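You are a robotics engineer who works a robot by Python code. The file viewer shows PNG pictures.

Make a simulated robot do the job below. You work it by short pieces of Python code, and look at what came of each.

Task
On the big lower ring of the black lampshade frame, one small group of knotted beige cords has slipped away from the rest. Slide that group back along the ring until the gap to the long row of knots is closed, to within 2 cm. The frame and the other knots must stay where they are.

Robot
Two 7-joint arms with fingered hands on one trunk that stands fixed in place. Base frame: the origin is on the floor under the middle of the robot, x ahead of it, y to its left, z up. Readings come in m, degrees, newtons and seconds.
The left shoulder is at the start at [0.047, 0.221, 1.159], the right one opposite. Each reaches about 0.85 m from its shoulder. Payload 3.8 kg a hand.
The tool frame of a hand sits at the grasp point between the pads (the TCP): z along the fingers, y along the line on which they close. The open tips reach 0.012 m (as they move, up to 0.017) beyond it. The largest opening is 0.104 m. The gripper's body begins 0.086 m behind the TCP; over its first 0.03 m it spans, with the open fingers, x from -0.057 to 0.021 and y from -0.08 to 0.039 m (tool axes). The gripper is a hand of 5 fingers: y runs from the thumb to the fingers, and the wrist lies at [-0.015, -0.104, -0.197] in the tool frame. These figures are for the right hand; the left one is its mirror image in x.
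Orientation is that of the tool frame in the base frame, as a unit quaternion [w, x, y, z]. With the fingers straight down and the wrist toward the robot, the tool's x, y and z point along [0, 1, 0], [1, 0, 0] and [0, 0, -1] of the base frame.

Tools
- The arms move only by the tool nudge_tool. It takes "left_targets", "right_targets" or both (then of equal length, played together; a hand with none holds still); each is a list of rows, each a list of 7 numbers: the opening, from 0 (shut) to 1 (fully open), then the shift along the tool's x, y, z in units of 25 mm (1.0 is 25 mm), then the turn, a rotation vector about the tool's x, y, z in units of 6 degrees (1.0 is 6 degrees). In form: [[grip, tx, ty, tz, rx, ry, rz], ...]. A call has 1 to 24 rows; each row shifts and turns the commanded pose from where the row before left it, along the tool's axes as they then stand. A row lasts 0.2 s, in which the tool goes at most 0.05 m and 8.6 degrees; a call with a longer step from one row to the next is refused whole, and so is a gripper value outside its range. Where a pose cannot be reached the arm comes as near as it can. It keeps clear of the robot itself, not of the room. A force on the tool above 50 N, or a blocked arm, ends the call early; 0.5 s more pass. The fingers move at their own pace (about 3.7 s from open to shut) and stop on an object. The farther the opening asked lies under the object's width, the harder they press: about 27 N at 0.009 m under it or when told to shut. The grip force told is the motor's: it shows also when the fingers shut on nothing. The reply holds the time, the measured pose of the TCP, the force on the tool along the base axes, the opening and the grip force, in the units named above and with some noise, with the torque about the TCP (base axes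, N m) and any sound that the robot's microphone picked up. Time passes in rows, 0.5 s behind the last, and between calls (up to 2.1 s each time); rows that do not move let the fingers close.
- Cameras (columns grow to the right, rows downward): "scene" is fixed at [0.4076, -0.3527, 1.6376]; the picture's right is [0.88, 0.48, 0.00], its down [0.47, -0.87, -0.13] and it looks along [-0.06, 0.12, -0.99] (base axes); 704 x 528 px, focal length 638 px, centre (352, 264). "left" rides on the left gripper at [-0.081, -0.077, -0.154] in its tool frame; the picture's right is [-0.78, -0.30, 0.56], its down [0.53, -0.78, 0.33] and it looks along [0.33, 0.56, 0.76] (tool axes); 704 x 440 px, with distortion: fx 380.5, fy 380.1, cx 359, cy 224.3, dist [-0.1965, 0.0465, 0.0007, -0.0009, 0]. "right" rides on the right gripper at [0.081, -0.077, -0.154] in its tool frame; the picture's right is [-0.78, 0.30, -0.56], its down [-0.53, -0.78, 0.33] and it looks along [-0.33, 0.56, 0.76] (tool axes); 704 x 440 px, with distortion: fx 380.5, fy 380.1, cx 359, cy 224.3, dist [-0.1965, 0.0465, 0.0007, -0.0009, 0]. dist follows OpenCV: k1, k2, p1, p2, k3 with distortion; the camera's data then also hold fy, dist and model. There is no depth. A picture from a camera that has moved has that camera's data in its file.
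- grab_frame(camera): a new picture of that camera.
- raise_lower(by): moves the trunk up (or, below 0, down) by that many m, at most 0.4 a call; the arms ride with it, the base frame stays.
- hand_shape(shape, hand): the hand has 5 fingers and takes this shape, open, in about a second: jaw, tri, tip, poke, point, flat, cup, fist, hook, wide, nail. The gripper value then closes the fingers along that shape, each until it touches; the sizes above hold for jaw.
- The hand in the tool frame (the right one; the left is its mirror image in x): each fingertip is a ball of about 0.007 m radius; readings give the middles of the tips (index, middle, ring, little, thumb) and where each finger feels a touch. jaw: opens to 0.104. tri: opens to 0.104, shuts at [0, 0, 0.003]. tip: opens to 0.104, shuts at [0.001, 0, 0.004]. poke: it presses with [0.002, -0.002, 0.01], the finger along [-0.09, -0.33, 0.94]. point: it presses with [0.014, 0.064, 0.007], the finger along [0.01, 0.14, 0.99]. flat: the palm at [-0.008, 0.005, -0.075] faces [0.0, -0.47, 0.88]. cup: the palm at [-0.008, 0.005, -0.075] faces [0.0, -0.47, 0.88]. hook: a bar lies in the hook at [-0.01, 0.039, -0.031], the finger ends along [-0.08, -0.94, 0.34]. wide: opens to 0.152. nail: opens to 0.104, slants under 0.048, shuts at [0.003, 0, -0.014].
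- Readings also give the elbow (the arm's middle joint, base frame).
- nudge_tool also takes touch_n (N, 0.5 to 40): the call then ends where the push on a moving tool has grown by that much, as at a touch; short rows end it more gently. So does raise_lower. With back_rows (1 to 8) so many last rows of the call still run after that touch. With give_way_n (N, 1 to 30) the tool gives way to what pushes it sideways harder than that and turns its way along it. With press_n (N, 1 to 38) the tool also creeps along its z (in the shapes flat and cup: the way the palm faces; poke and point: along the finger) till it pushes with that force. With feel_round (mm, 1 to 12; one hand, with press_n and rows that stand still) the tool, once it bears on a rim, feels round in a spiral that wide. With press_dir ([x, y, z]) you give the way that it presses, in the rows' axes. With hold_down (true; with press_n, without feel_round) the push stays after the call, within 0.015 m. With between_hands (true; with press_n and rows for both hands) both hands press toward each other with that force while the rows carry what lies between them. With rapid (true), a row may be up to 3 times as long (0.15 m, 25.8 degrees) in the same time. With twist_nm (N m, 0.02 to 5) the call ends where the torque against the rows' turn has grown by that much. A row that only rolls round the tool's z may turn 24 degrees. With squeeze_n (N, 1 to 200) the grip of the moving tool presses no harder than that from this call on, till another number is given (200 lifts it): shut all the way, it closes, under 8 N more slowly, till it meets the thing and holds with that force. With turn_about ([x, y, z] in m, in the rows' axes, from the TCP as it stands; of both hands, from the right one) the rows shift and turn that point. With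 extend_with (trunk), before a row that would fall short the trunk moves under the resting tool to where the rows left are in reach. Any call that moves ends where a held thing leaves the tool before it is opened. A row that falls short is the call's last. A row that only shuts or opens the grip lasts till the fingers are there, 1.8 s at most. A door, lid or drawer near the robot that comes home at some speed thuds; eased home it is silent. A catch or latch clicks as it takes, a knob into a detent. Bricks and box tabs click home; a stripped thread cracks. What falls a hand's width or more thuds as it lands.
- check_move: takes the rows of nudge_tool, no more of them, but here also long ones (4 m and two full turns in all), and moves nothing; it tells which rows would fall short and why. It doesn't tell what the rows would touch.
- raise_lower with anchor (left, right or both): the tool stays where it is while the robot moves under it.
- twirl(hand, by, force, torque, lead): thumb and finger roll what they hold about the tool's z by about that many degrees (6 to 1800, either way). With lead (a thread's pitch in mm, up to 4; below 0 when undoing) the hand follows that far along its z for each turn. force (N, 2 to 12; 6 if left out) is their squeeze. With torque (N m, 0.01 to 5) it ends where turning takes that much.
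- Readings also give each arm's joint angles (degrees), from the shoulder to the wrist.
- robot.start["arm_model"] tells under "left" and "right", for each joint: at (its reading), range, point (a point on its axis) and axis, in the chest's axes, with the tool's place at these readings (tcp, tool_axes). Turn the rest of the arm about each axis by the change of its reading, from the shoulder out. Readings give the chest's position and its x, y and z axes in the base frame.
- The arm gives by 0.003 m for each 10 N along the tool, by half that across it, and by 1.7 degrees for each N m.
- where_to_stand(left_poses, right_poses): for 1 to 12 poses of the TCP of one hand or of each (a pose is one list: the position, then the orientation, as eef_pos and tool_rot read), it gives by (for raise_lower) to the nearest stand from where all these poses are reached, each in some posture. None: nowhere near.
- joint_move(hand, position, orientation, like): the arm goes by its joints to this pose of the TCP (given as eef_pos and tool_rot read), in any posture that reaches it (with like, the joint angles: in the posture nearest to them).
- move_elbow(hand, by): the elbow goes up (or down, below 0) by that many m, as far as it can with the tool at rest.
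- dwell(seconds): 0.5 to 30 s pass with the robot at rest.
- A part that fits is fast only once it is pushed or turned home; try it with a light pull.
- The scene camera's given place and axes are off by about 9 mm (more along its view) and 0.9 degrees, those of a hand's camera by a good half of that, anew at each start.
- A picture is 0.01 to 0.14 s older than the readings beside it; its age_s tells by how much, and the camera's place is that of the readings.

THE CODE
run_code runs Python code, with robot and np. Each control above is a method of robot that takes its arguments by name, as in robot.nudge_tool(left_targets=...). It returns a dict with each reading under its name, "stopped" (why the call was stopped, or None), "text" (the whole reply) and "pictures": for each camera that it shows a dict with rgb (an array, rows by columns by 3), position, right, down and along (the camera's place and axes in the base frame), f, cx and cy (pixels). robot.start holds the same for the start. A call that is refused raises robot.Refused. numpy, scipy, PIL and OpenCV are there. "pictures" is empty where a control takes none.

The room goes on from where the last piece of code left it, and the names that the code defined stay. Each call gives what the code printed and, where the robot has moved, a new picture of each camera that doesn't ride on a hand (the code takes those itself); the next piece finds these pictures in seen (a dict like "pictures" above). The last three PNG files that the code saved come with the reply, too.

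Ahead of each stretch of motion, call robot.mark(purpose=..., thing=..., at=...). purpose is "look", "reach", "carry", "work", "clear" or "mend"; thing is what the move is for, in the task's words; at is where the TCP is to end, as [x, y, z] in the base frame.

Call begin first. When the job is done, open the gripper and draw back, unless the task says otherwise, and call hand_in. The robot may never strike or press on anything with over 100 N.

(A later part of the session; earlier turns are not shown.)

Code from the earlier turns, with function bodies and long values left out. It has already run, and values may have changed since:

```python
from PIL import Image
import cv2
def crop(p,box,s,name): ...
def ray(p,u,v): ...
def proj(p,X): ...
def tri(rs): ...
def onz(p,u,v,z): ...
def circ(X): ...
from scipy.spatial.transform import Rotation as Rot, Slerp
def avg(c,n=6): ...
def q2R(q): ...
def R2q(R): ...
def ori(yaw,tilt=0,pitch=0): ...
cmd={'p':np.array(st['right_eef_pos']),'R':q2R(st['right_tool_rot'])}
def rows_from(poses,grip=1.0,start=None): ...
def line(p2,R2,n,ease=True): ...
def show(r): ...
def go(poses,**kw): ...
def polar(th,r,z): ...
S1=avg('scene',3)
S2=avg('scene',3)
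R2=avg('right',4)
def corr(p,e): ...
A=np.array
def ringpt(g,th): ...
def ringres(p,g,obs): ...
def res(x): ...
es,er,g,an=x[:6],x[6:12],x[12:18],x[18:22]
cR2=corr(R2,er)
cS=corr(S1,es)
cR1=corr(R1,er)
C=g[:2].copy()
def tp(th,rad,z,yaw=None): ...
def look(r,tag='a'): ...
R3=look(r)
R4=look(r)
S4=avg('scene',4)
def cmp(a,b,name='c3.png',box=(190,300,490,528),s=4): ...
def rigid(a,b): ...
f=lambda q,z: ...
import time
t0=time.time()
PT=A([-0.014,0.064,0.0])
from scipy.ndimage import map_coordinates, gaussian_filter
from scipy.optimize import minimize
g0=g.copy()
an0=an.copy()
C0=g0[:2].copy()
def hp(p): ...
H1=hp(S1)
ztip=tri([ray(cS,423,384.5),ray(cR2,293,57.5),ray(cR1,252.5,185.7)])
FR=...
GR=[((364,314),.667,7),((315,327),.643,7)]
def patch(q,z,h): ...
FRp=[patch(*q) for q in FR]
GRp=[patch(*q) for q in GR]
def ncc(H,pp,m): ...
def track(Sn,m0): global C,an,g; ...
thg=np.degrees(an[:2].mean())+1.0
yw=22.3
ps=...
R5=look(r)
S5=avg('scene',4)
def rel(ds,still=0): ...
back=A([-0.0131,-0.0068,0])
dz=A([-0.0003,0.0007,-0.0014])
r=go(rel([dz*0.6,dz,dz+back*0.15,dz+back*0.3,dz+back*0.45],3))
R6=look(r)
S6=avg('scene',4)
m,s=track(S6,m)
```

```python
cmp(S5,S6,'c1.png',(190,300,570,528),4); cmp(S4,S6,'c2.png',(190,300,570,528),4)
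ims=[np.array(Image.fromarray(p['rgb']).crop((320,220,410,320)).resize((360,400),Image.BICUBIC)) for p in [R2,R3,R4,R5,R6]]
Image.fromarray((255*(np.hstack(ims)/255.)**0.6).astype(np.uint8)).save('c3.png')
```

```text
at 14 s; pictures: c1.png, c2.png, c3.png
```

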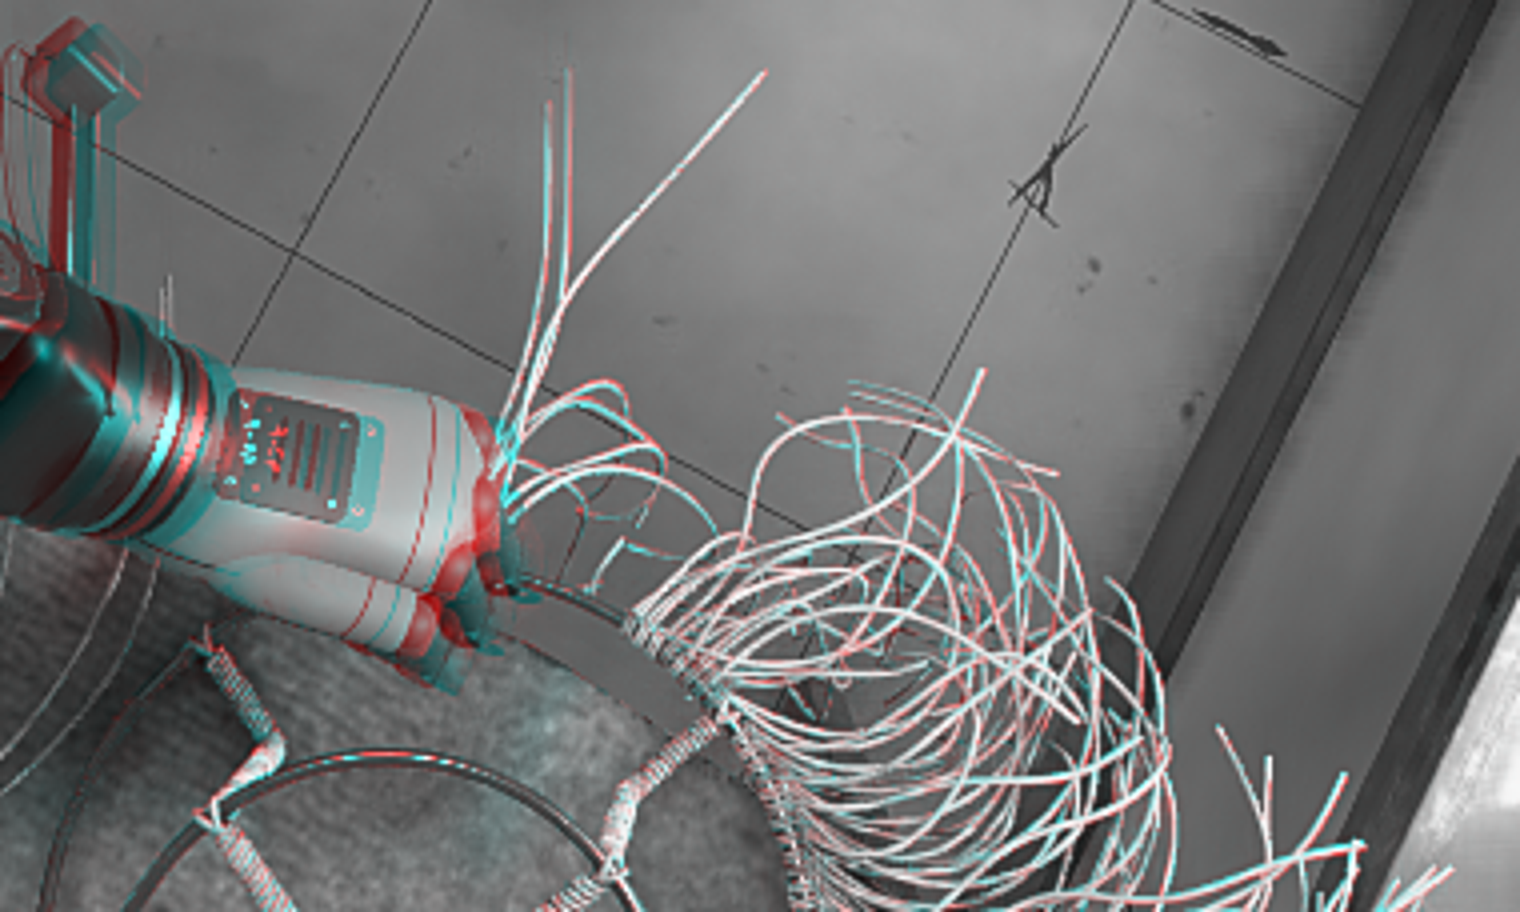

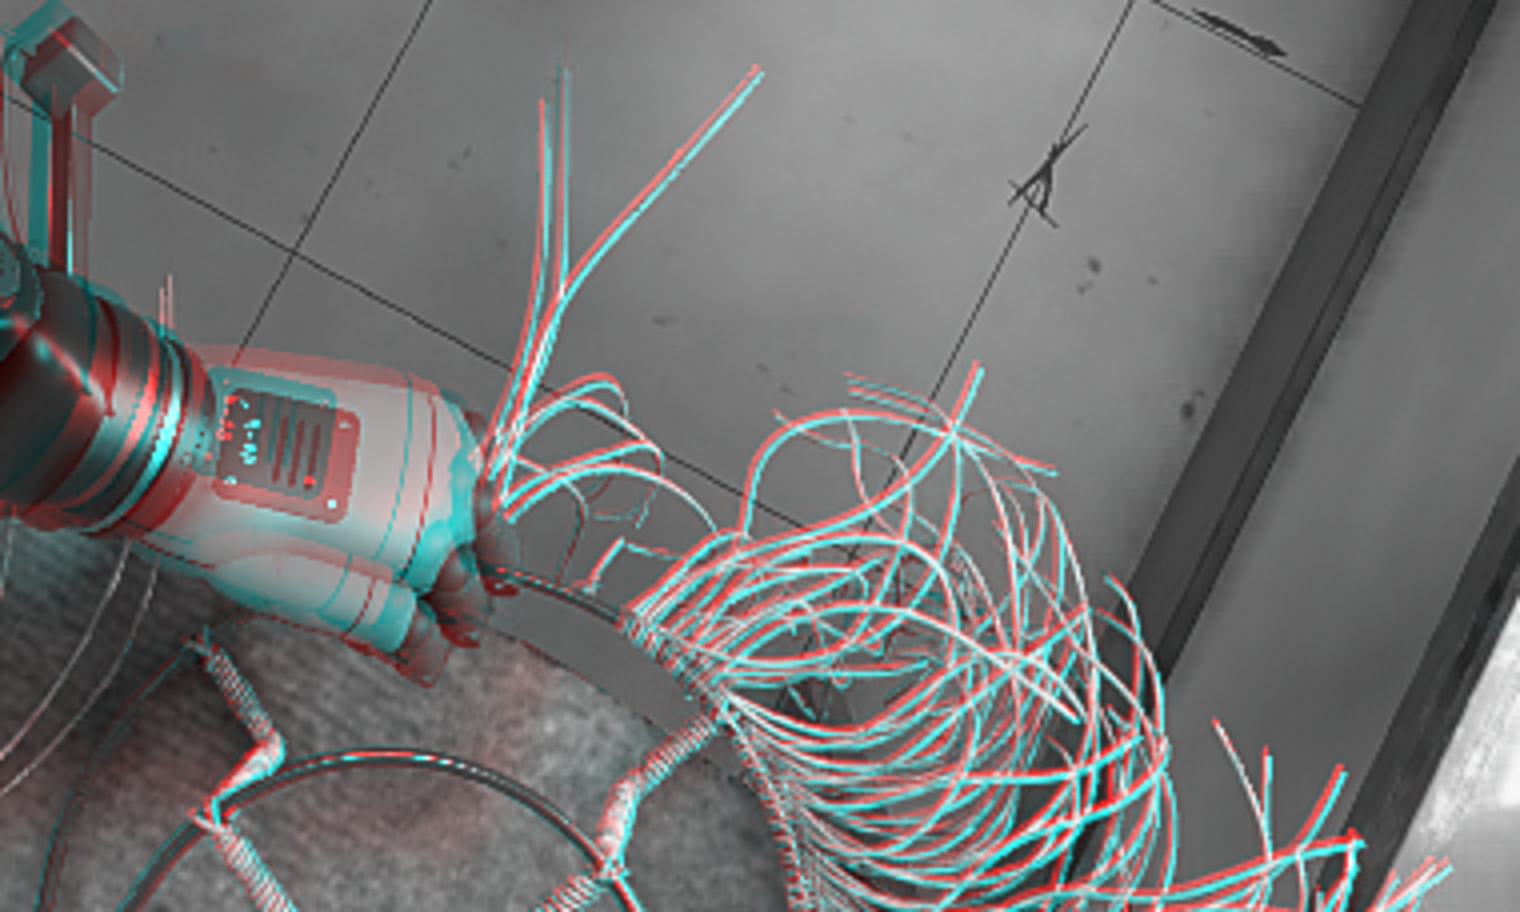

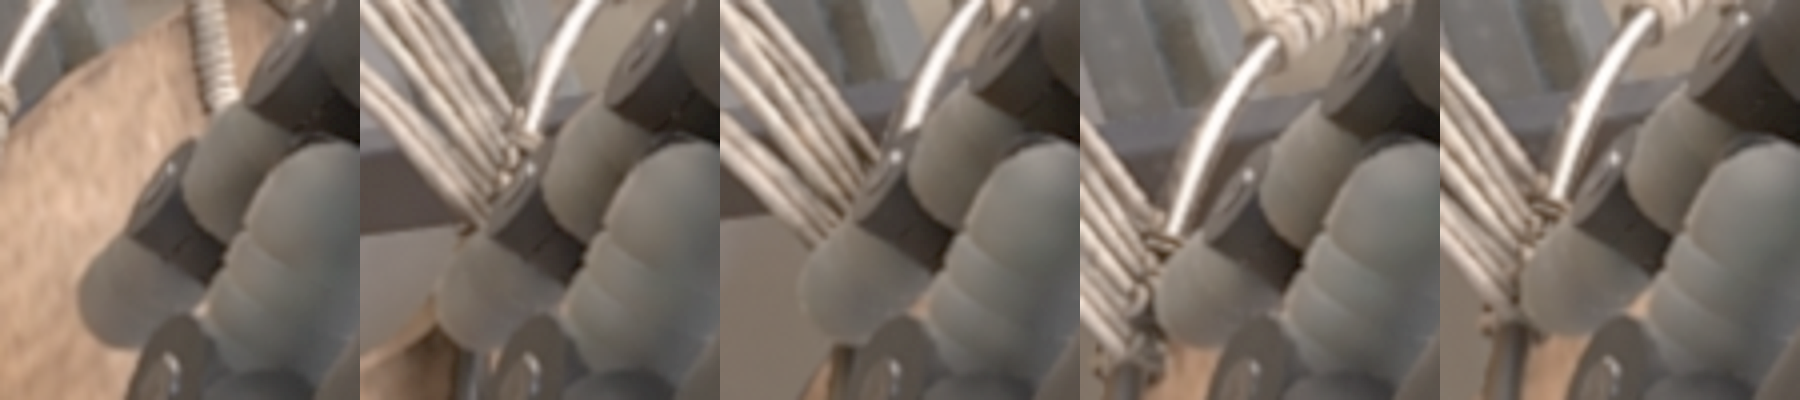

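```python
robot.mark(purpose='work',thing='small group of knotted beige cords',at=[float(v) for v in tp(94,0.129,0.765)[0]])
def dirs(th): 
    t=np.radians(th); return A([np.sin(t),-np.cos(t),0]),A([np.cos(t),np.sin(t),0]),A([0,0,1.])
T,N,Z=dirs(116)
ds=[0.001*T+0.0005*N-0.001*Z,0.002*T+0.001*N-0.002*Z,0.003*T+0.0015*N-0.003*Z,0.004*T+0.0015*N-0.0035*Z]
r=go(rel(ds,3),touch_n=6)
R7=look(r); S7=avg('scene',4); m,s=track(S7,m); cmp(S6,S7)
```

```text
time_s: 16.0
right_eef_pos: [0.4035, -0.4765, 0.7684]
right_tool_rot: [0.239, 0.522, 0.816, -0.059]
right_contact_force: [1.1, 1.7, 3.3]
right_mean force: [-0.62, 1.33, 3.4]
right_ft_torque: [0.0, -0.02, -0.01]
right_grip_width: 0.0
right_grip_force: 0.0
right_shape: poke
right_fingertips: [[0.0025, -0.0004, 0.0021], [-0.0089, -0.0042, -0.0471], [-0.0245, -0.0066, -0.0552], [-0.0371, -0.0075, -0.0618], [0.0058, -0.0036, -0.0407]]
right_touch: [[0.001, 0.0021, 0.0094], -, -, -, -]
right_joint angles: [-21.2, 23.5, 32.8, 113.1, 52.4, -47.3, -58.2]
right_elbow: [-0.057, -0.3528, 0.918]
right joints allow a turn about the tool's z of: [40.0, -190.0]
trunk travel left (down, up): [-0.236, 0.22]
stopped None cmd [ 0.4024 -0.4764  0.767 ]
tip [ 0.403  -0.4753  0.7654] th 115.89468512639506 rad 0.1312450249512148
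frame dx,dy mm, deg [ 6.7976  3.2894 -2.7851] [0.31 0.54 0.81 0.84 0.91 0.85 0.2  0.72] slid deg 0.15 0.76 gap mm 49.946303056759724 angles [117.7054 108.9465  86.2525 154.9396]
at 16 s; pictures: scene, c1.png, c2.png, c3.png
```

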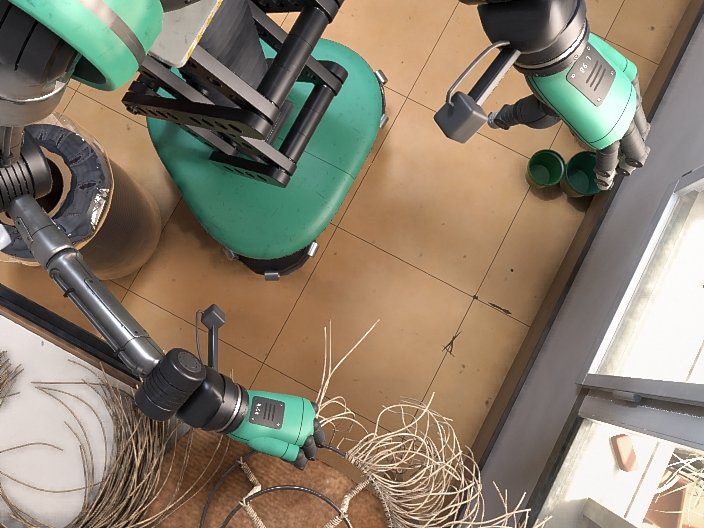

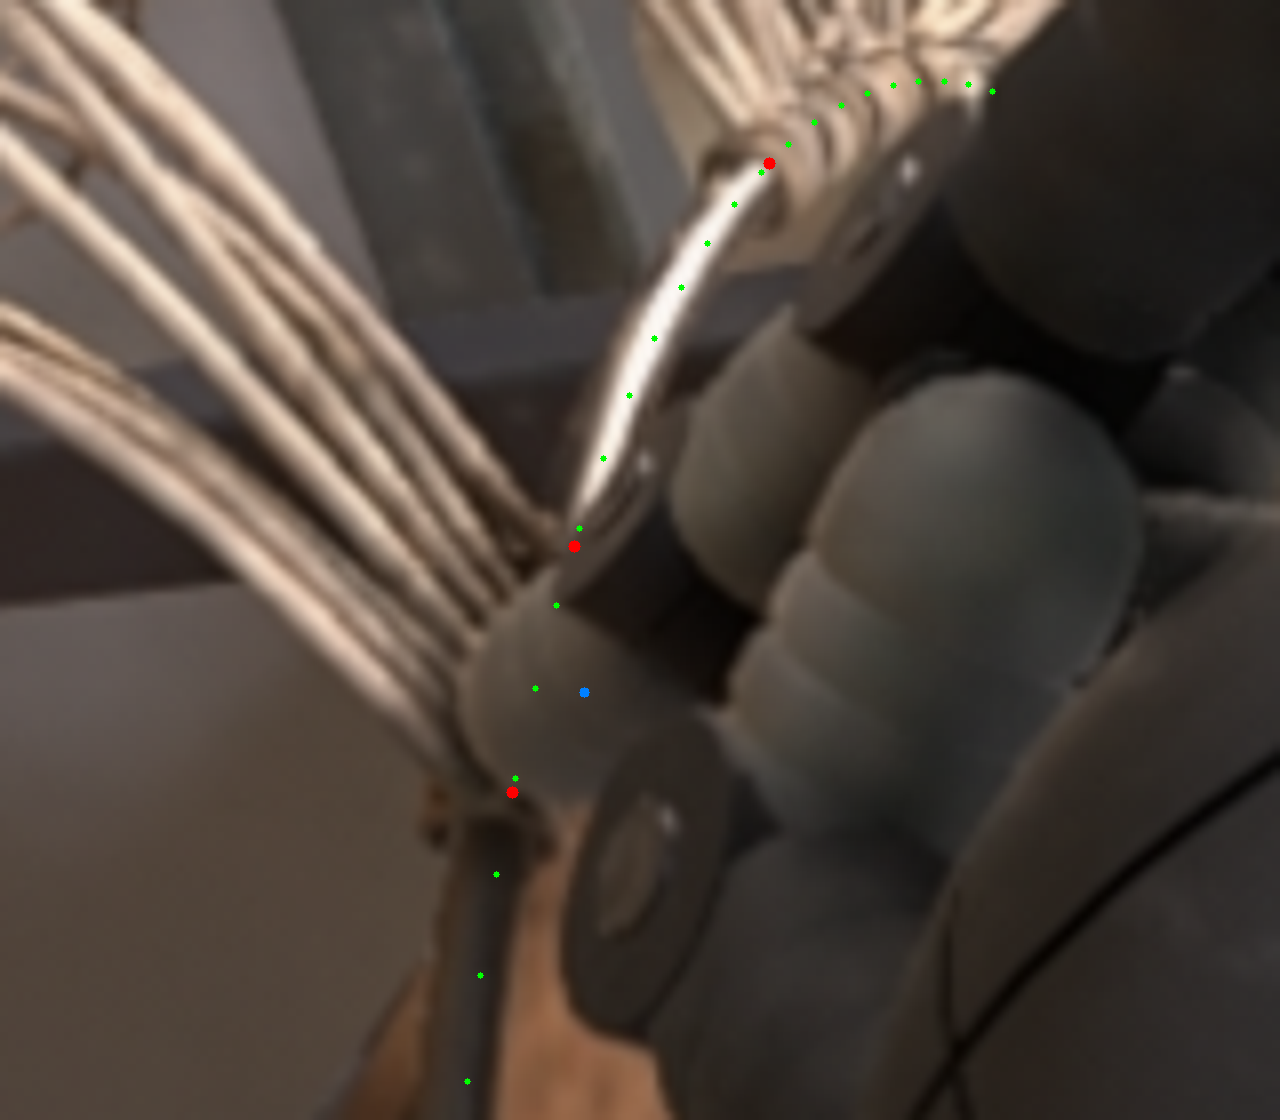

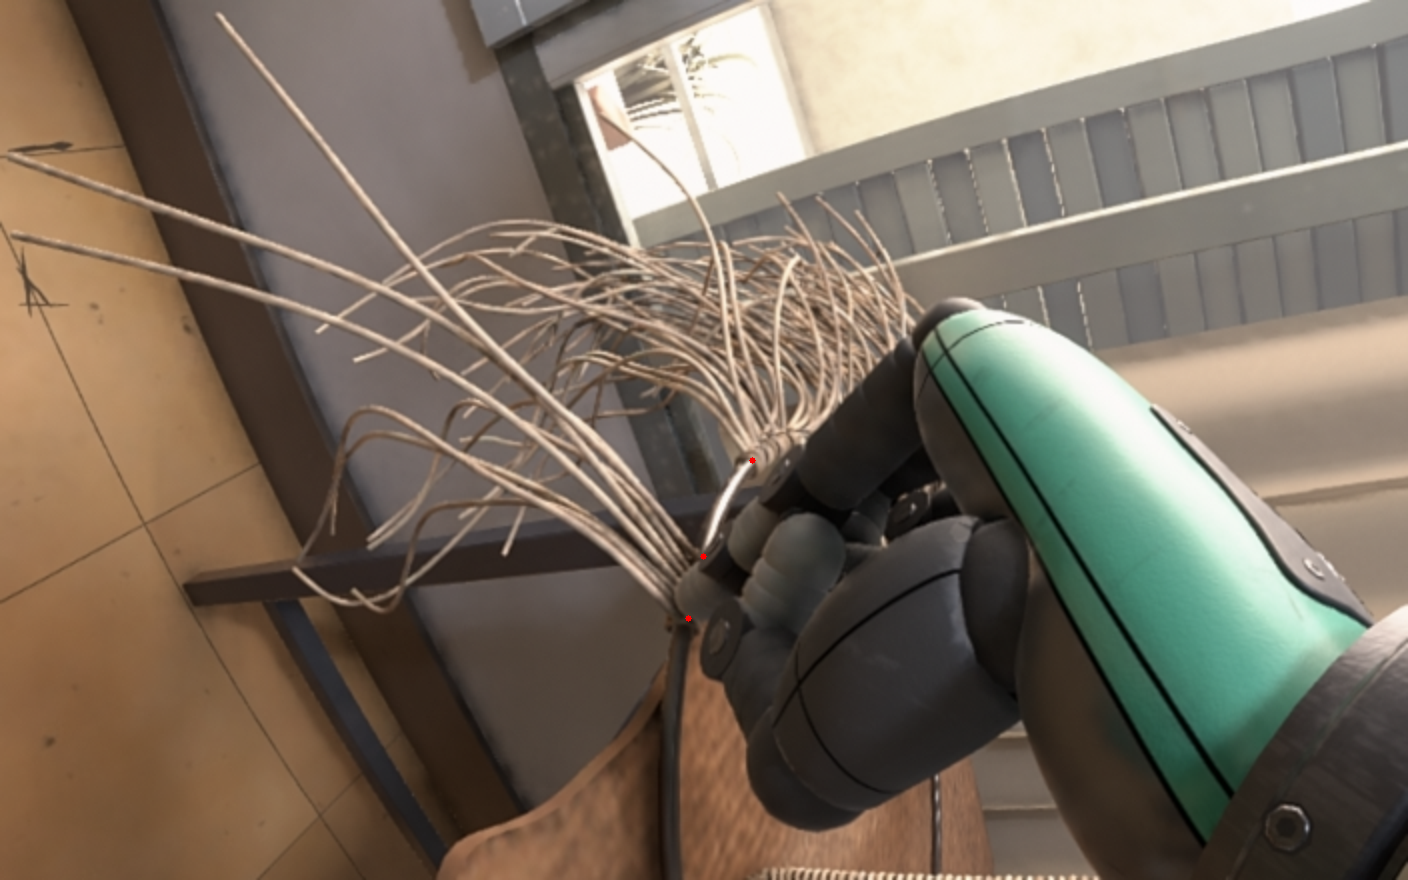

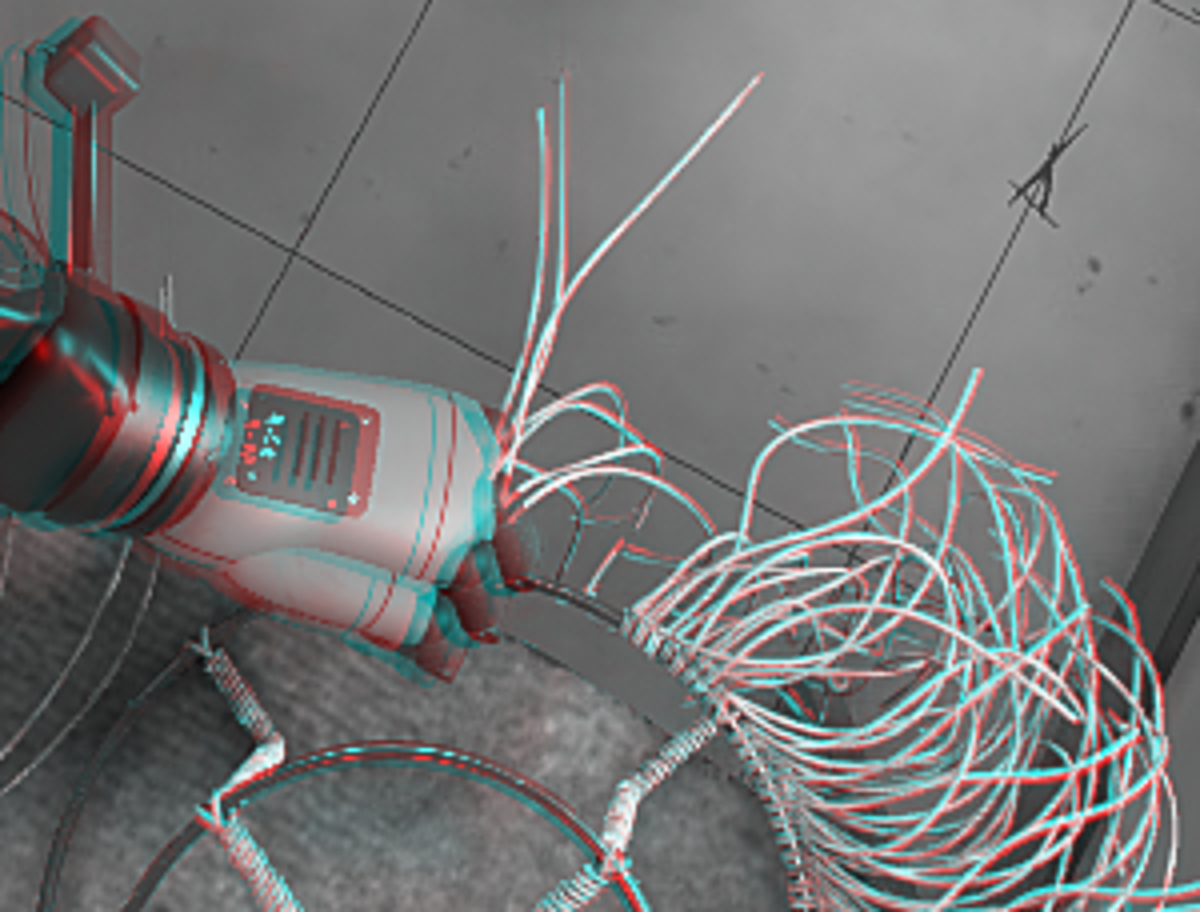

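```python
T,N,Z=dirs(114)
ds=[k*0.002*T-k*0.0002*N for k in range(1,5)]
r=go(rel(ds,3),touch_n=6)
R8=look(r); S8=avg('scene',4); m,s=track(S8,m); cmp(S7,S8)
```

```text
time_s: 17.7
right_eef_pos: [0.4108, -0.4735, 0.7682]
right_tool_rot: [0.237, 0.523, 0.817, -0.06]
right_contact_force: [-2.1, 0.3, 2.0]
right_mean force: [-1.9, 1.3, 2.59]
right_ft_torque: [0.04, 0.05, -0.02]
right_grip_width: 0.0
right_grip_force: 0.1
right_shape: poke
right_fingertips: [[0.0019, -0.0004, 0.003], [-0.0089, -0.0042, -0.0471], [-0.0245, -0.0066, -0.0552], [-0.0371, -0.0075, -0.0618], [0.0058, -0.0036, -0.0407]]
right_touch: [[0.0003, 0.0005, 0.0093], -, -, -, -]
right_joint angles: [-19.9, 23.7, 31.8, 112.6, 51.1, -47.5, -57.1]
right_elbow: [-0.0493, -0.3524, 0.9173]
right joints allow a turn about the tool's z of: [40.0, -190.0]
trunk travel left (down, up): [-0.236, 0.22]
stopped None cmd [ 0.41   -0.4738  0.767 ]
tip [ 0.4108 -0.4731  0.7646] th 112.2943554214805 rad 0.1296124548206865
frame dx,dy mm, deg [ 7.2224  3.572  -2.8631] [0.58 0.61 0.76 0.79 0.9  0.85 0.19 0.58] slid deg 0.25 0.79 gap mm 49.726217038083256 angles [117.5274 108.7685  86.1745 154.8616]
at 18 s; pictures: scene, c1.png, c2.png, c3.png
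```

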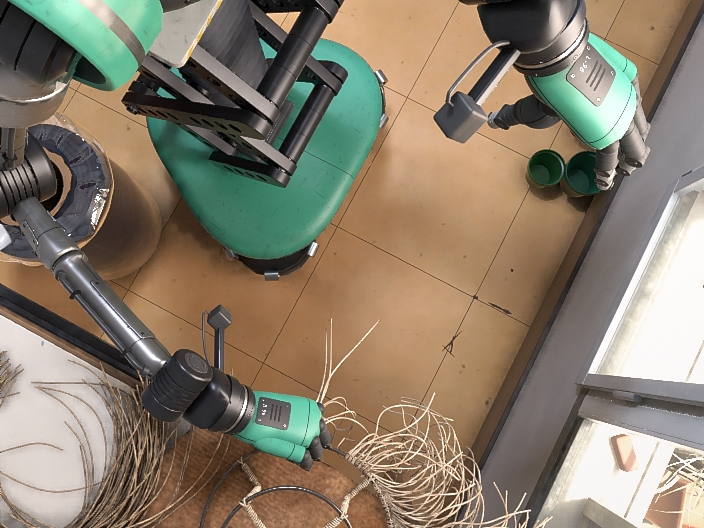

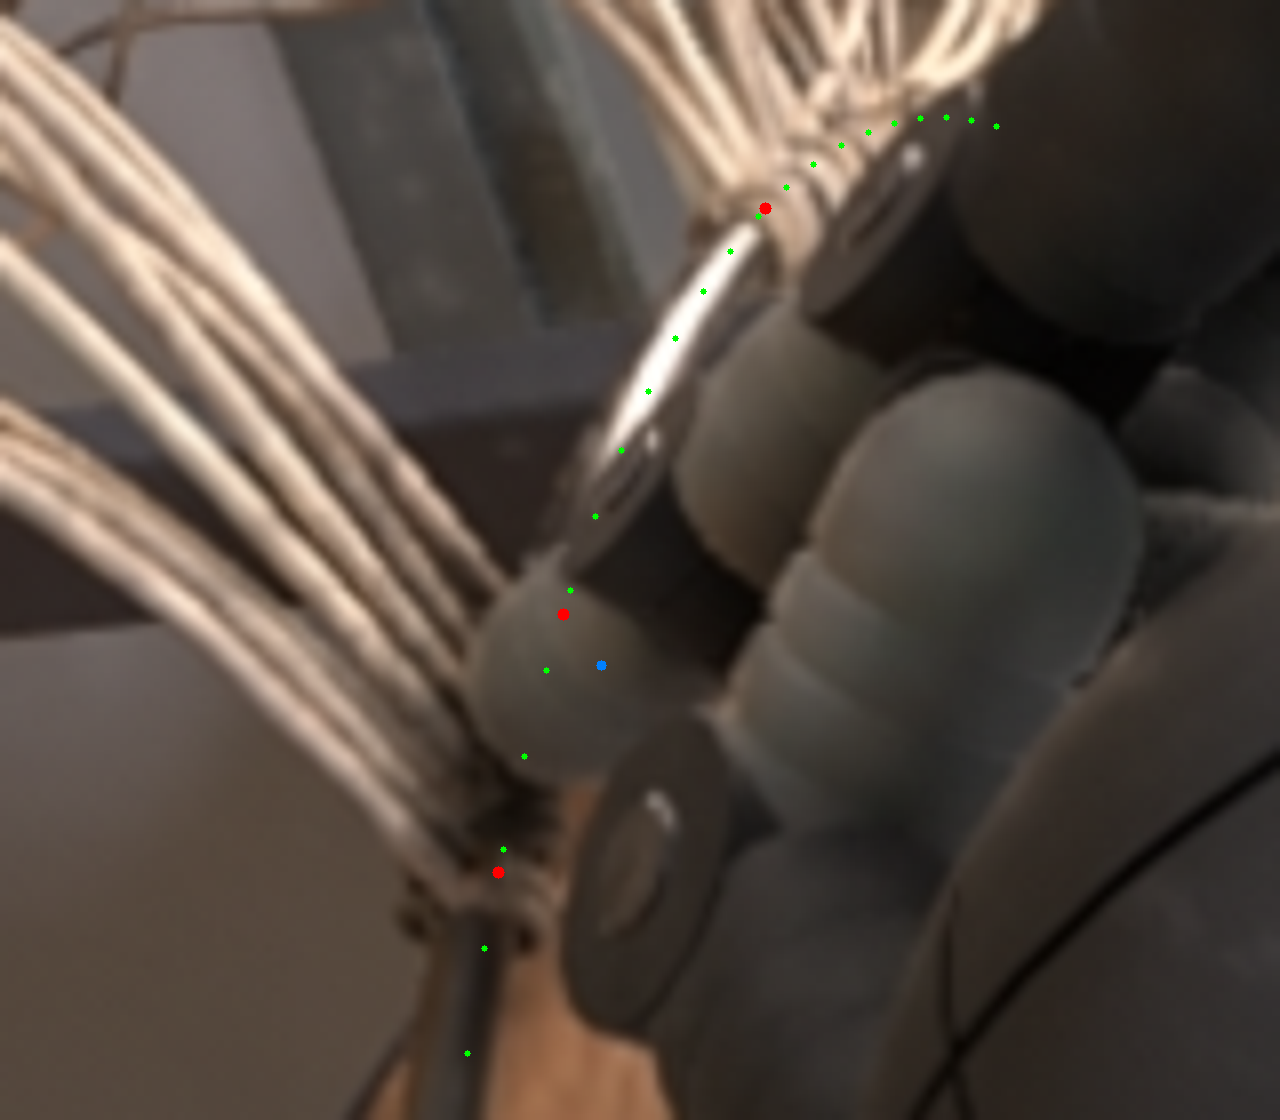

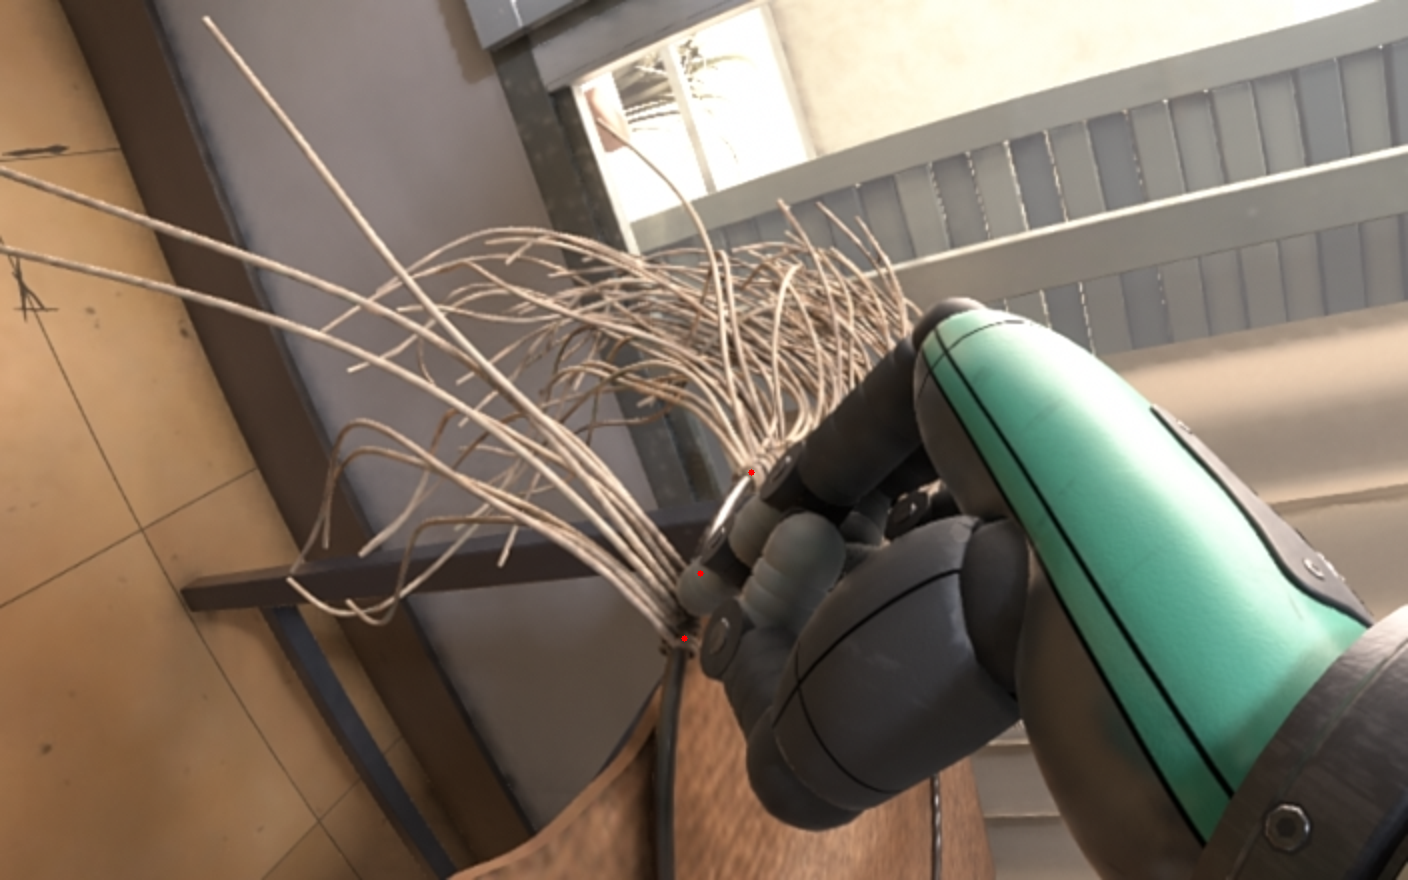

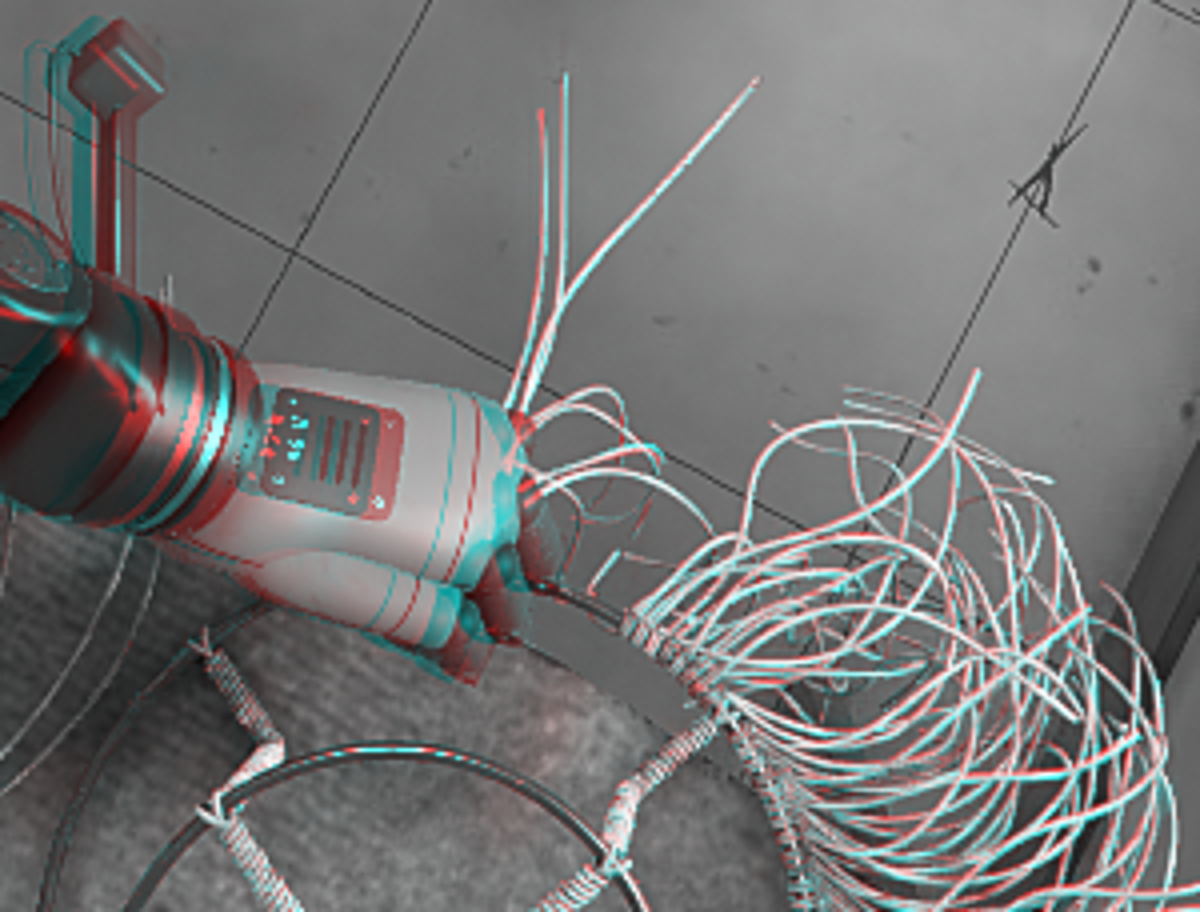

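```python
def sweep(cams,xs,ys,zs,sig=(1.0,6)):
    Hs=[]
    for c in cams:
        x=np.log(c['rgb'].astype(float).mean(2)+5); Hs.append(gaussian_filter(x,sig[0])-gaussian_filter(x,sig[1]))
    X,Y=np.meshgrid(xs,ys); out=[]
    for z in zs:
        Pn=np.c_[X.ravel(),Y.ravel(),np.full(X.size,z)]
        v=[map_coordinates(H,(proj(c,Pn)-0.5).T[::-1],order=1) for H,c in zip(Hs,cams)]
        out.append(np.corrcoef(v)[0,1])
    return A(out)
zs=np.arange(0.742,0.762,0.001)
for nm,cams,xs,ys in [('R2R3',[cR2,R3],np.linspace(.31,.335,40),np.linspace(-.515,-.495,40)),('R1R2',[cR1,cR2],np.linspace(.31,.34,40),np.linspace(-.515,-.493,40)),('S,R2',[cS,cR2],np.linspace(.37,.42,50),np.linspace(-.555,-.525,40))]:
    sc=sweep(cams,xs,ys,zs); print(nm,zs[sc.argmax()],np.round(sc,2))
zs=np.arange(0.74,0.84,0.003)
print('spoke kink',tri([ray(cS,190+368/6,380+645/6),ray(cR2,260+400/5,320+325/5)]))
print('spoke top',tri([ray(cS,190+262/6,380+757/6),ray(cR2,260+1285/5,320+340/5)]))
Sx=corr(S2,es)
crop(S2,(60,330,300,528),5,'c1.png'); crop(S8,(60,330,300,528),5,'c2.png')
for q in [(26,347),(92,410),(96,268.5)]:
    o,d=ray(cR2,*q); print(q,[(round(z,3),np.round(proj(Sx,o+d*(z-o[2])/d[2])[0],0)) for z in [.74,.76,.78,.80]])
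```

```text
R2R3 0.751 [0.21 0.22 0.24 0.25 0.25 0.25 0.26 0.27 0.29 0.31 0.3  0.27 0.25 0.22
 0.2  0.18 0.14 0.08 0.05 0.05 0.06]
R1R2 0.755 [ 0.24  0.09 -0.08 -0.21 -0.3  -0.32 -0.29 -0.22 -0.1   0.07  0.29  0.52
  0.71  0.76  0.66  0.43  0.17 -0.04 -0.14 -0.14 -0.1 ]
S,R2 0.756 [-0.06 -0.06 -0.04 -0.03 -0.05 -0.1  -0.17 -0.24 -0.27 -0.25 -0.15 -0.02
  0.11  0.21  0.25  0.25  0.2   0.13  0.07  0.02 -0.  ]
spoke kink (array([ 0.3761, -0.5638,  0.7593]), [np.float64(0.0005651961705146671), np.float64(0.0005651961705146646)])
spoke top (array([ 0.3723, -0.565 ,  0.8646]), [np.float64(4.225668309337684e-05), np.float64(4.2256683093471236e-05)])
(26, 347) [(0.74, array([211., 369.])), (0.76, array([206., 365.])), (0.78, array([200., 361.])), (0.8, array([195., 357.]))]
(92, 410) [(0.74, array([205., 392.])), (0.76, array([201., 386.])), (0.78, array([196., 379.])), (0.8, array([191., 371.]))]
(96, 268.5) [(0.74, array([237., 372.])), (0.76, array([228., 368.])), (0.78, array([220., 363.])), (0.8, array([211., 359.]))]
at 18 s; pictures: c1.png, c2.png
```

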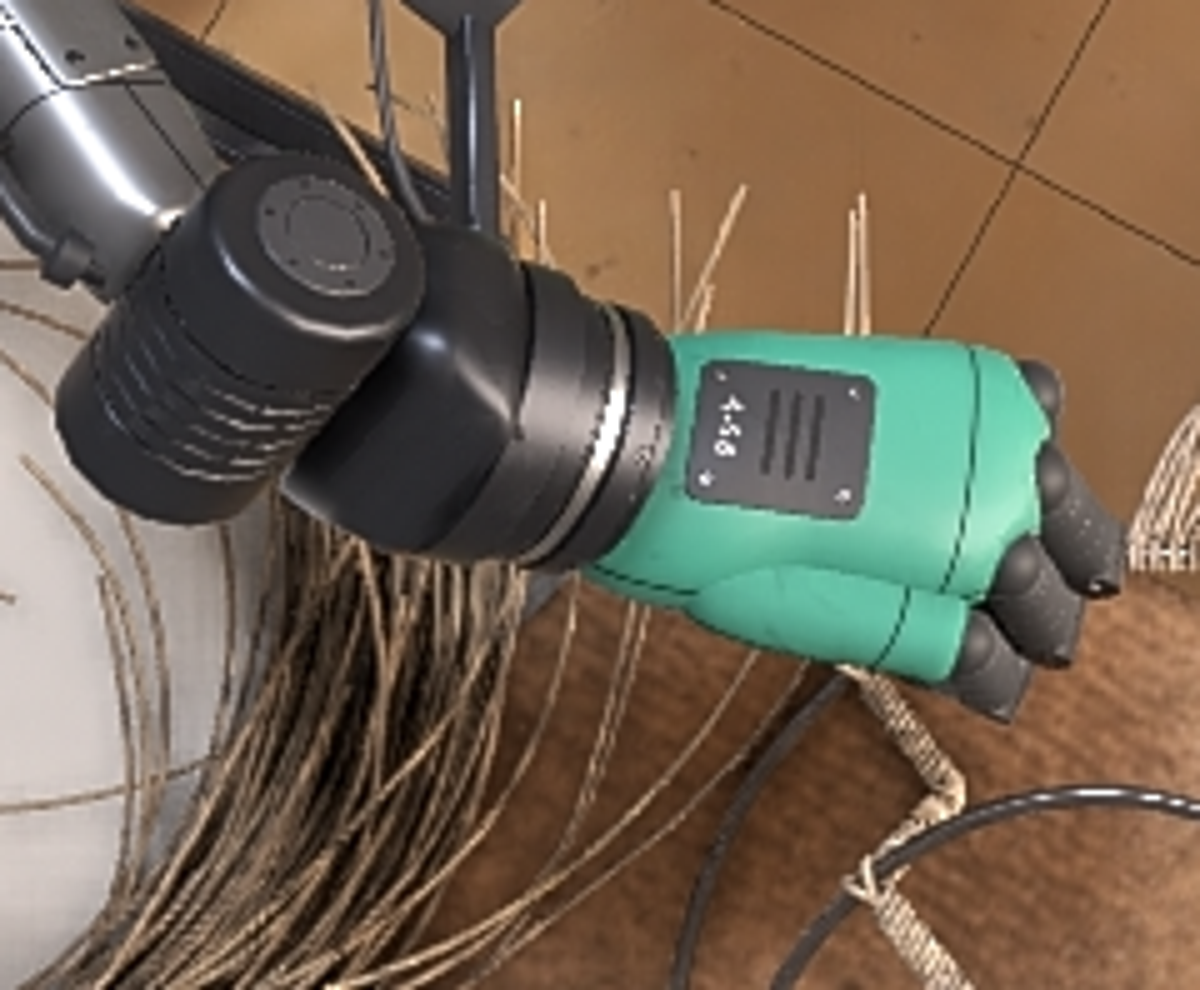

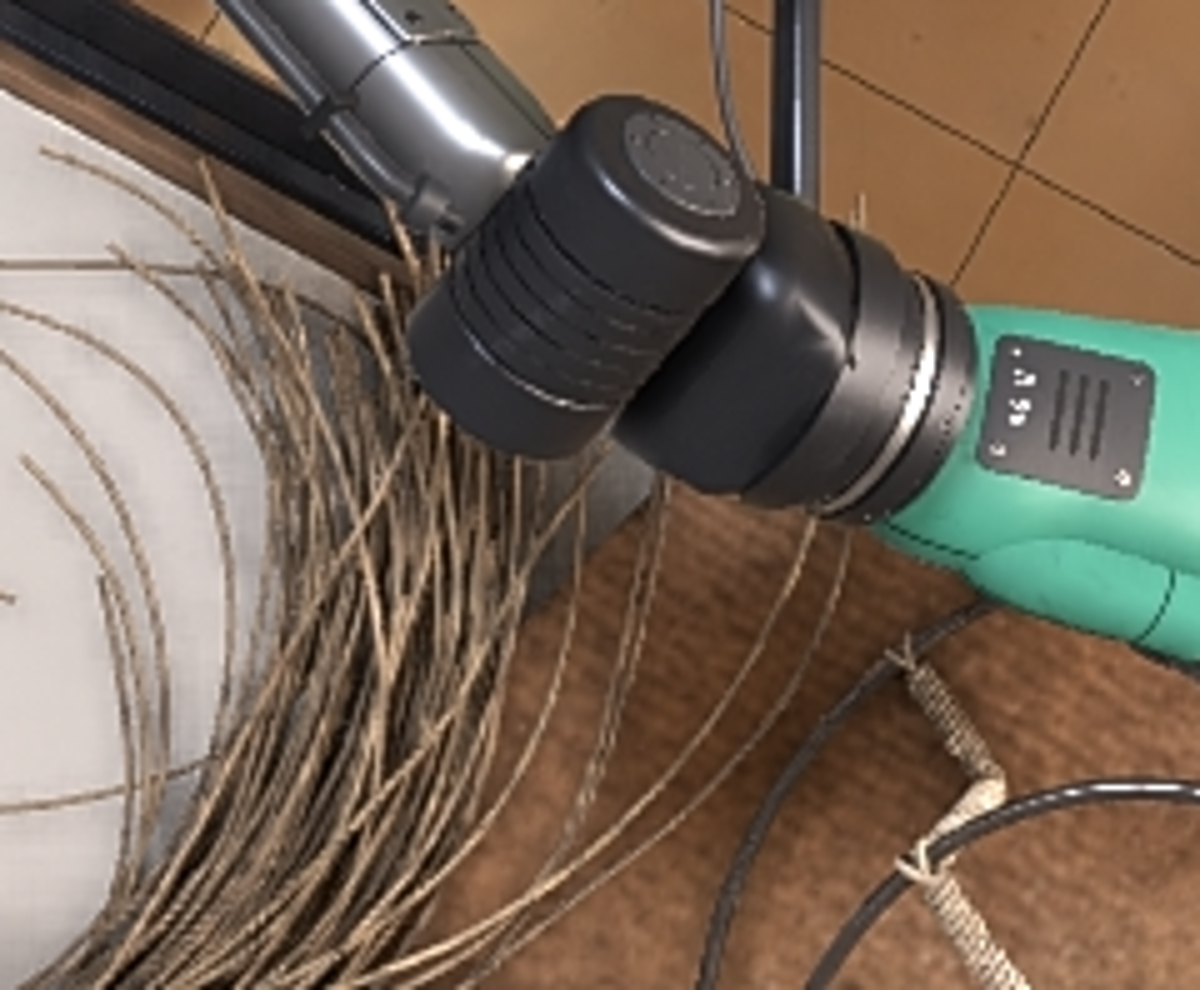

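```python
def pose2(Pt,Pi,tilt=32,tt=None,ti=None):
    d=Pi-Pt; L=np.linalg.norm(d)
    if tt is None: tt=A([0,-L/2,0.006]); ti=A([0.004,L/2,0.006])
    yaw=np.degrees(np.arctan2(d[1],d[0])); Rn=ori(yaw,tilt,0)
    a=Rn@(ti-tt); a/=np.linalg.norm(a); b=d/L; ax=np.cross(a,b); n=np.linalg.norm(ax)
    R=Rot.from_rotvec(ax/n*np.arcsin(n)).as_matrix()@Rn
    return (Pt+Pi)/2-R@(tt+ti)/2,R,L
def segd(X,a,b):
    a,b=A(a),A(b); t=np.clip((X-a)@(b-a)/((b-a)@(b-a)),0,1); return np.linalg.norm(X-a-t[:,None]*(b-a),axis=1)
def boxd(X,lo,hi): return np.linalg.norm(np.maximum(0,np.maximum(A(lo)-X,X-A(hi))),axis=1)
def clear(p,R,L):
    sp=np.degrees(an[3])
    ob={'upper':A([polar(t,0.085,0.866) for t in range(0,360,2)]),'vsp':A([polar(t,0.085,z) for t in (sp,sp-90) for z in np.arange(.76,.87,.004)])}
    out={}
    for k,X in ob.items():
        X=(X-p)@R
        out[k]=np.round(1e3*(A([boxd(X,[-.058,-.08,-.129],[.024,.045,-.075]).min(),boxd(X,[-.055,-.02,-.086],[.02,.065,-.01]).min(),segd(X,[0,-L/2,0],[0,-.045,-.09]).min()-.014,segd(X,[-.015,-.06,-.14],[-.015,-.104,-.197]).min()-.05])-.004))
    return out
C=C0+[.007,.003]; an=an0+np.radians(-2.95)
Pt0=polar(147.8,0.114,0.7635); Pi0=polar(122.5,0.138,0.762)
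k0=pose2(Pt0,Pi0); k1=pose2(polar(149.4,.117,.7635),polar(110,.137,.762)); k2=pose2(polar(149.4,.117,.7635),polar(98,.137,.762))
kp=(k0[0]+[-0.004,0.002,0.032],k0[1],0.118)
for k in (kp,k0,k1,k2): print(k[0],k[2],clear(*k),'cam',k[0]+k[1]@[.081,-.077,-.154],'wrist',k[0]+k[1]@[-.015,-.104,-.197])
sl=Slerp([0,1],Rot.from_matrix([cmd['R'],kp[1]]))
path=[(cmd['p']+[-0.001,0.001,0.005],cmd['R']),(cmd['p']+[-0.002,0.002,0.014],cmd['R'])]
pa=path[-1][0]
for t in [0.08,0.2,0.35,0.5,0.65,0.8,0.92,1.0]:
    p=pa+(kp[0]-pa)*t; p[2]=pa[2]+(kp[0][2]-pa[2])*(1-(1-t)**3); path.append((p,sl(t).as_matrix()))
for p,R in path: print(p,clear(p,R,0.06))
print(robot.check_move(right_targets=rows_from(path+[k0[:2],k1[:2],k2[:2]]))['text'])
```

```text
[ 0.3695 -0.5022  0.8009] 0.118 {'upper': array([35.,  9., 47., 62.]), 'vsp': array([34., 19., 21., 61.])} cam [ 0.2002 -0.509   0.8876] wrist [ 0.2414 -0.5591  0.9747]
[ 0.3735 -0.5042  0.7689] 0.059968297103330175 {'upper': array([18., 21., 60., 44.]), 'vsp': array([18., 19., 16., 44.])} cam [ 0.2042 -0.511   0.8556] wrist [ 0.2454 -0.5611  0.9427]
[ 0.3852 -0.4983  0.7689] 0.08768099623534126 {'upper': array([20., 21., 63., 49.]), 'vsp': array([23., 22., 19., 49.])} cam [ 0.2202 -0.4608  0.8559] wrist [ 0.2472 -0.5196  0.9431]
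[ 0.3993 -0.4947  0.7689] 0.11162400229650662 {'upper': array([16., 17., 61., 46.]), 'vsp': array([23., 29., 19., 48.])} cam [ 0.2419 -0.4327  0.8561] wrist [ 0.2599 -0.4949  0.9433]
[ 0.409  -0.4728  0.772 ] {'upper': array([25., 25., 73., 59.]), 'vsp': array([43., 30., 53., 65.])}
[ 0.408  -0.4718  0.781 ] {'upper': array([27., 22., 70., 63.]), 'vsp': array([44., 32., 54., 68.])}
[ 0.4049 -0.4743  0.7854] {'upper': array([28., 19., 66., 63.]), 'vsp': array([41., 34., 50., 67.])}
[ 0.4003 -0.4779  0.7907] {'upper': array([30., 16., 61., 63.]), 'vsp': array([38., 33., 45., 65.])}
[ 0.3945 -0.4825  0.7954] {'upper': array([32., 13., 57., 63.]), 'vsp': array([35., 30., 39., 64.])}
[ 0.3887 -0.487   0.7984] {'upper': array([33., 11., 53., 63.]), 'vsp': array([34., 27., 33., 63.])}
[ 0.3829 -0.4916  0.8   ] {'upper': array([34.,  9., 51., 63.]), 'vsp': array([34., 25., 28., 62.])}
[ 0.3772 -0.4961  0.8007] {'upper': array([35.,  8., 49., 62.]), 'vsp': array([33., 22., 24., 61.])}
[ 0.3725 -0.4998  0.8009] {'upper': array([35.,  8., 48., 62.]), 'vsp': array([33., 20., 22., 61.])}
[ 0.3695 -0.5022  0.8009] {'upper': array([35.,  9., 47., 62.]), 'vsp': array([34., 19., 20., 61.])}
every row is in reach
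right fingertips at the last pose, as now bent (base frame): [[0.399, -0.496, 0.766], [0.385, -0.485, 0.815], [0.389, -0.494, 0.83], [0.392, -0.5, 0.842], [0.379, -0.478, 0.802]]
at 18 s; pictures: scene
```

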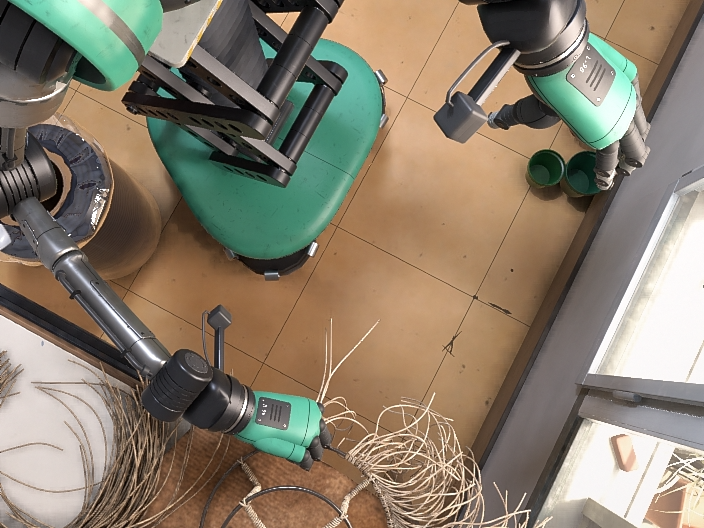

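```python
ex=A([-0.007,0.004,0])
path2=path[:2]+[(p+ex*min(1,(i+1)/5),R) for i,(p,R) in enumerate(path[2:])]
robot.mark(purpose='mend',thing='black lampshade frame and small group of knotted cords',at=[float(v) for v in k0[0]])
r=go(path2)
r=robot.hand_shape(shape='tip',hand='right'); show(r)
S9=avg('scene',4); m,s=track(S9,m); cmp(S5,S9)
def tips(r):
    R=q2R(r['right_tool_rot']); out=[]
    for i,nm in [(4,'thumb'),(0,'index')]:
        t=A(r['right_eef_pos'])+R@A(r['right_fingertips'][i]); d=t[:2]-C; out.append(t)
        print(nm,t,'th %.1f rad %.4f'%(np.degrees(np.arctan2(d[1],d[0])),np.linalg.norm(d)))
    return out
def look2(r,box=(240,160,480,440),s=4):
    Rn=avg('right',4); c=corr(Rn,er); ts=tips(r)
    im=A(Image.fromarray(Rn['rgb']).crop(box).resize(((box[2]-box[0])*s,(box[3]-box[1])*s),Image.BICUBIC)); im=(255*(im/255.)**0.7).astype(np.uint8)
    dr=lambda X,col,w:[cv2.circle(im,tuple(int(v) for v in (q-box[:2])*s),w,col,-1) for q in proj(c,X)]
    dr(ringpt(g,np.radians(np.arange(60,170,3))),(0,255,0),2); dr(ringpt(g,an),(255,0,0),4); dr(A(ts),(0,128,255),4)
    Image.fromarray(im).save('c1.png'); crop(Rn,(0,0,704,440),2,'c2.png'); return c
R9=look2(r)
```

```text
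time_s: 20.2
right_eef_pos: [0.3638, -0.4996, 0.8027]
right_tool_rot: [0.272, 0.21, 0.937, -0.056]
right_contact_force: [-0.5, -0.7, 0.1]
right_ft_torque: [0.01, 0.0, -0.02]
right_grip_width: 0.0
right_grip_force: 0.0
right_shape: poke
right_fingertips: [[0.0029, 0.0005, 0.0038], [-0.0089, -0.0042, -0.0471], [-0.0245, -0.0066, -0.0552], [-0.0371, -0.0075, -0.0618], [0.0062, -0.0029, -0.0415]]
right_joint angles: [-28.2, 37.5, 43.0, 105.1, 89.0, -66.0, -104.4]
right_elbow: [-0.0628, -0.4132, 0.9705]
right joints allow a turn about the tool's z of: [80.0, -280.0]
trunk travel left (down, up): [-0.236, 0.22]
stopped None cmd [ 0.3625 -0.4982  0.8009]
time_s: 21.1
right_eef_pos: [0.364, -0.4995, 0.8026]
right_tool_rot: [0.272, 0.211, 0.937, -0.056]
right_contact_force: [-0.9, 0.2, 0.2]
right_ft_torque: [-0.01, -0.01, -0.01]
right_grip_width: 0.094
right_grip_force: 0.1
right_shape: tip
right_fingertips: [[-0.0001, 0.0559, 0.0032], [-0.0089, -0.0042, -0.0471], [-0.0245, -0.0066, -0.0552], [-0.0374, -0.0084, -0.0616], [-0.0004, -0.0566, 0.0017]]
right_joint angles: [-28.2, 37.5, 43.0, 105.1, 88.9, -66.0, -104.2]
right_elbow: [-0.0628, -0.4132, 0.9705]
trunk travel left (down, up): [-0.236, 0.22]
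frame dx,dy mm, deg [ 7.1004  2.3121 -3.0728] [0.89 0.71 0.58 0.85 0.94 0.93 0.23 0.44] slid deg 0.3 1.55 gap mm 49.61617402874499 angles [117.2677 108.5087  85.9647 154.6519]
thumb [ 0.341  -0.5512  0.8008] th 160.2 rad 0.1267
index [ 0.3894 -0.4497  0.8005] th 116.1 rad 0.1608
at 21 s; pictures: scene, c3.png, c1.png, c2.png
```

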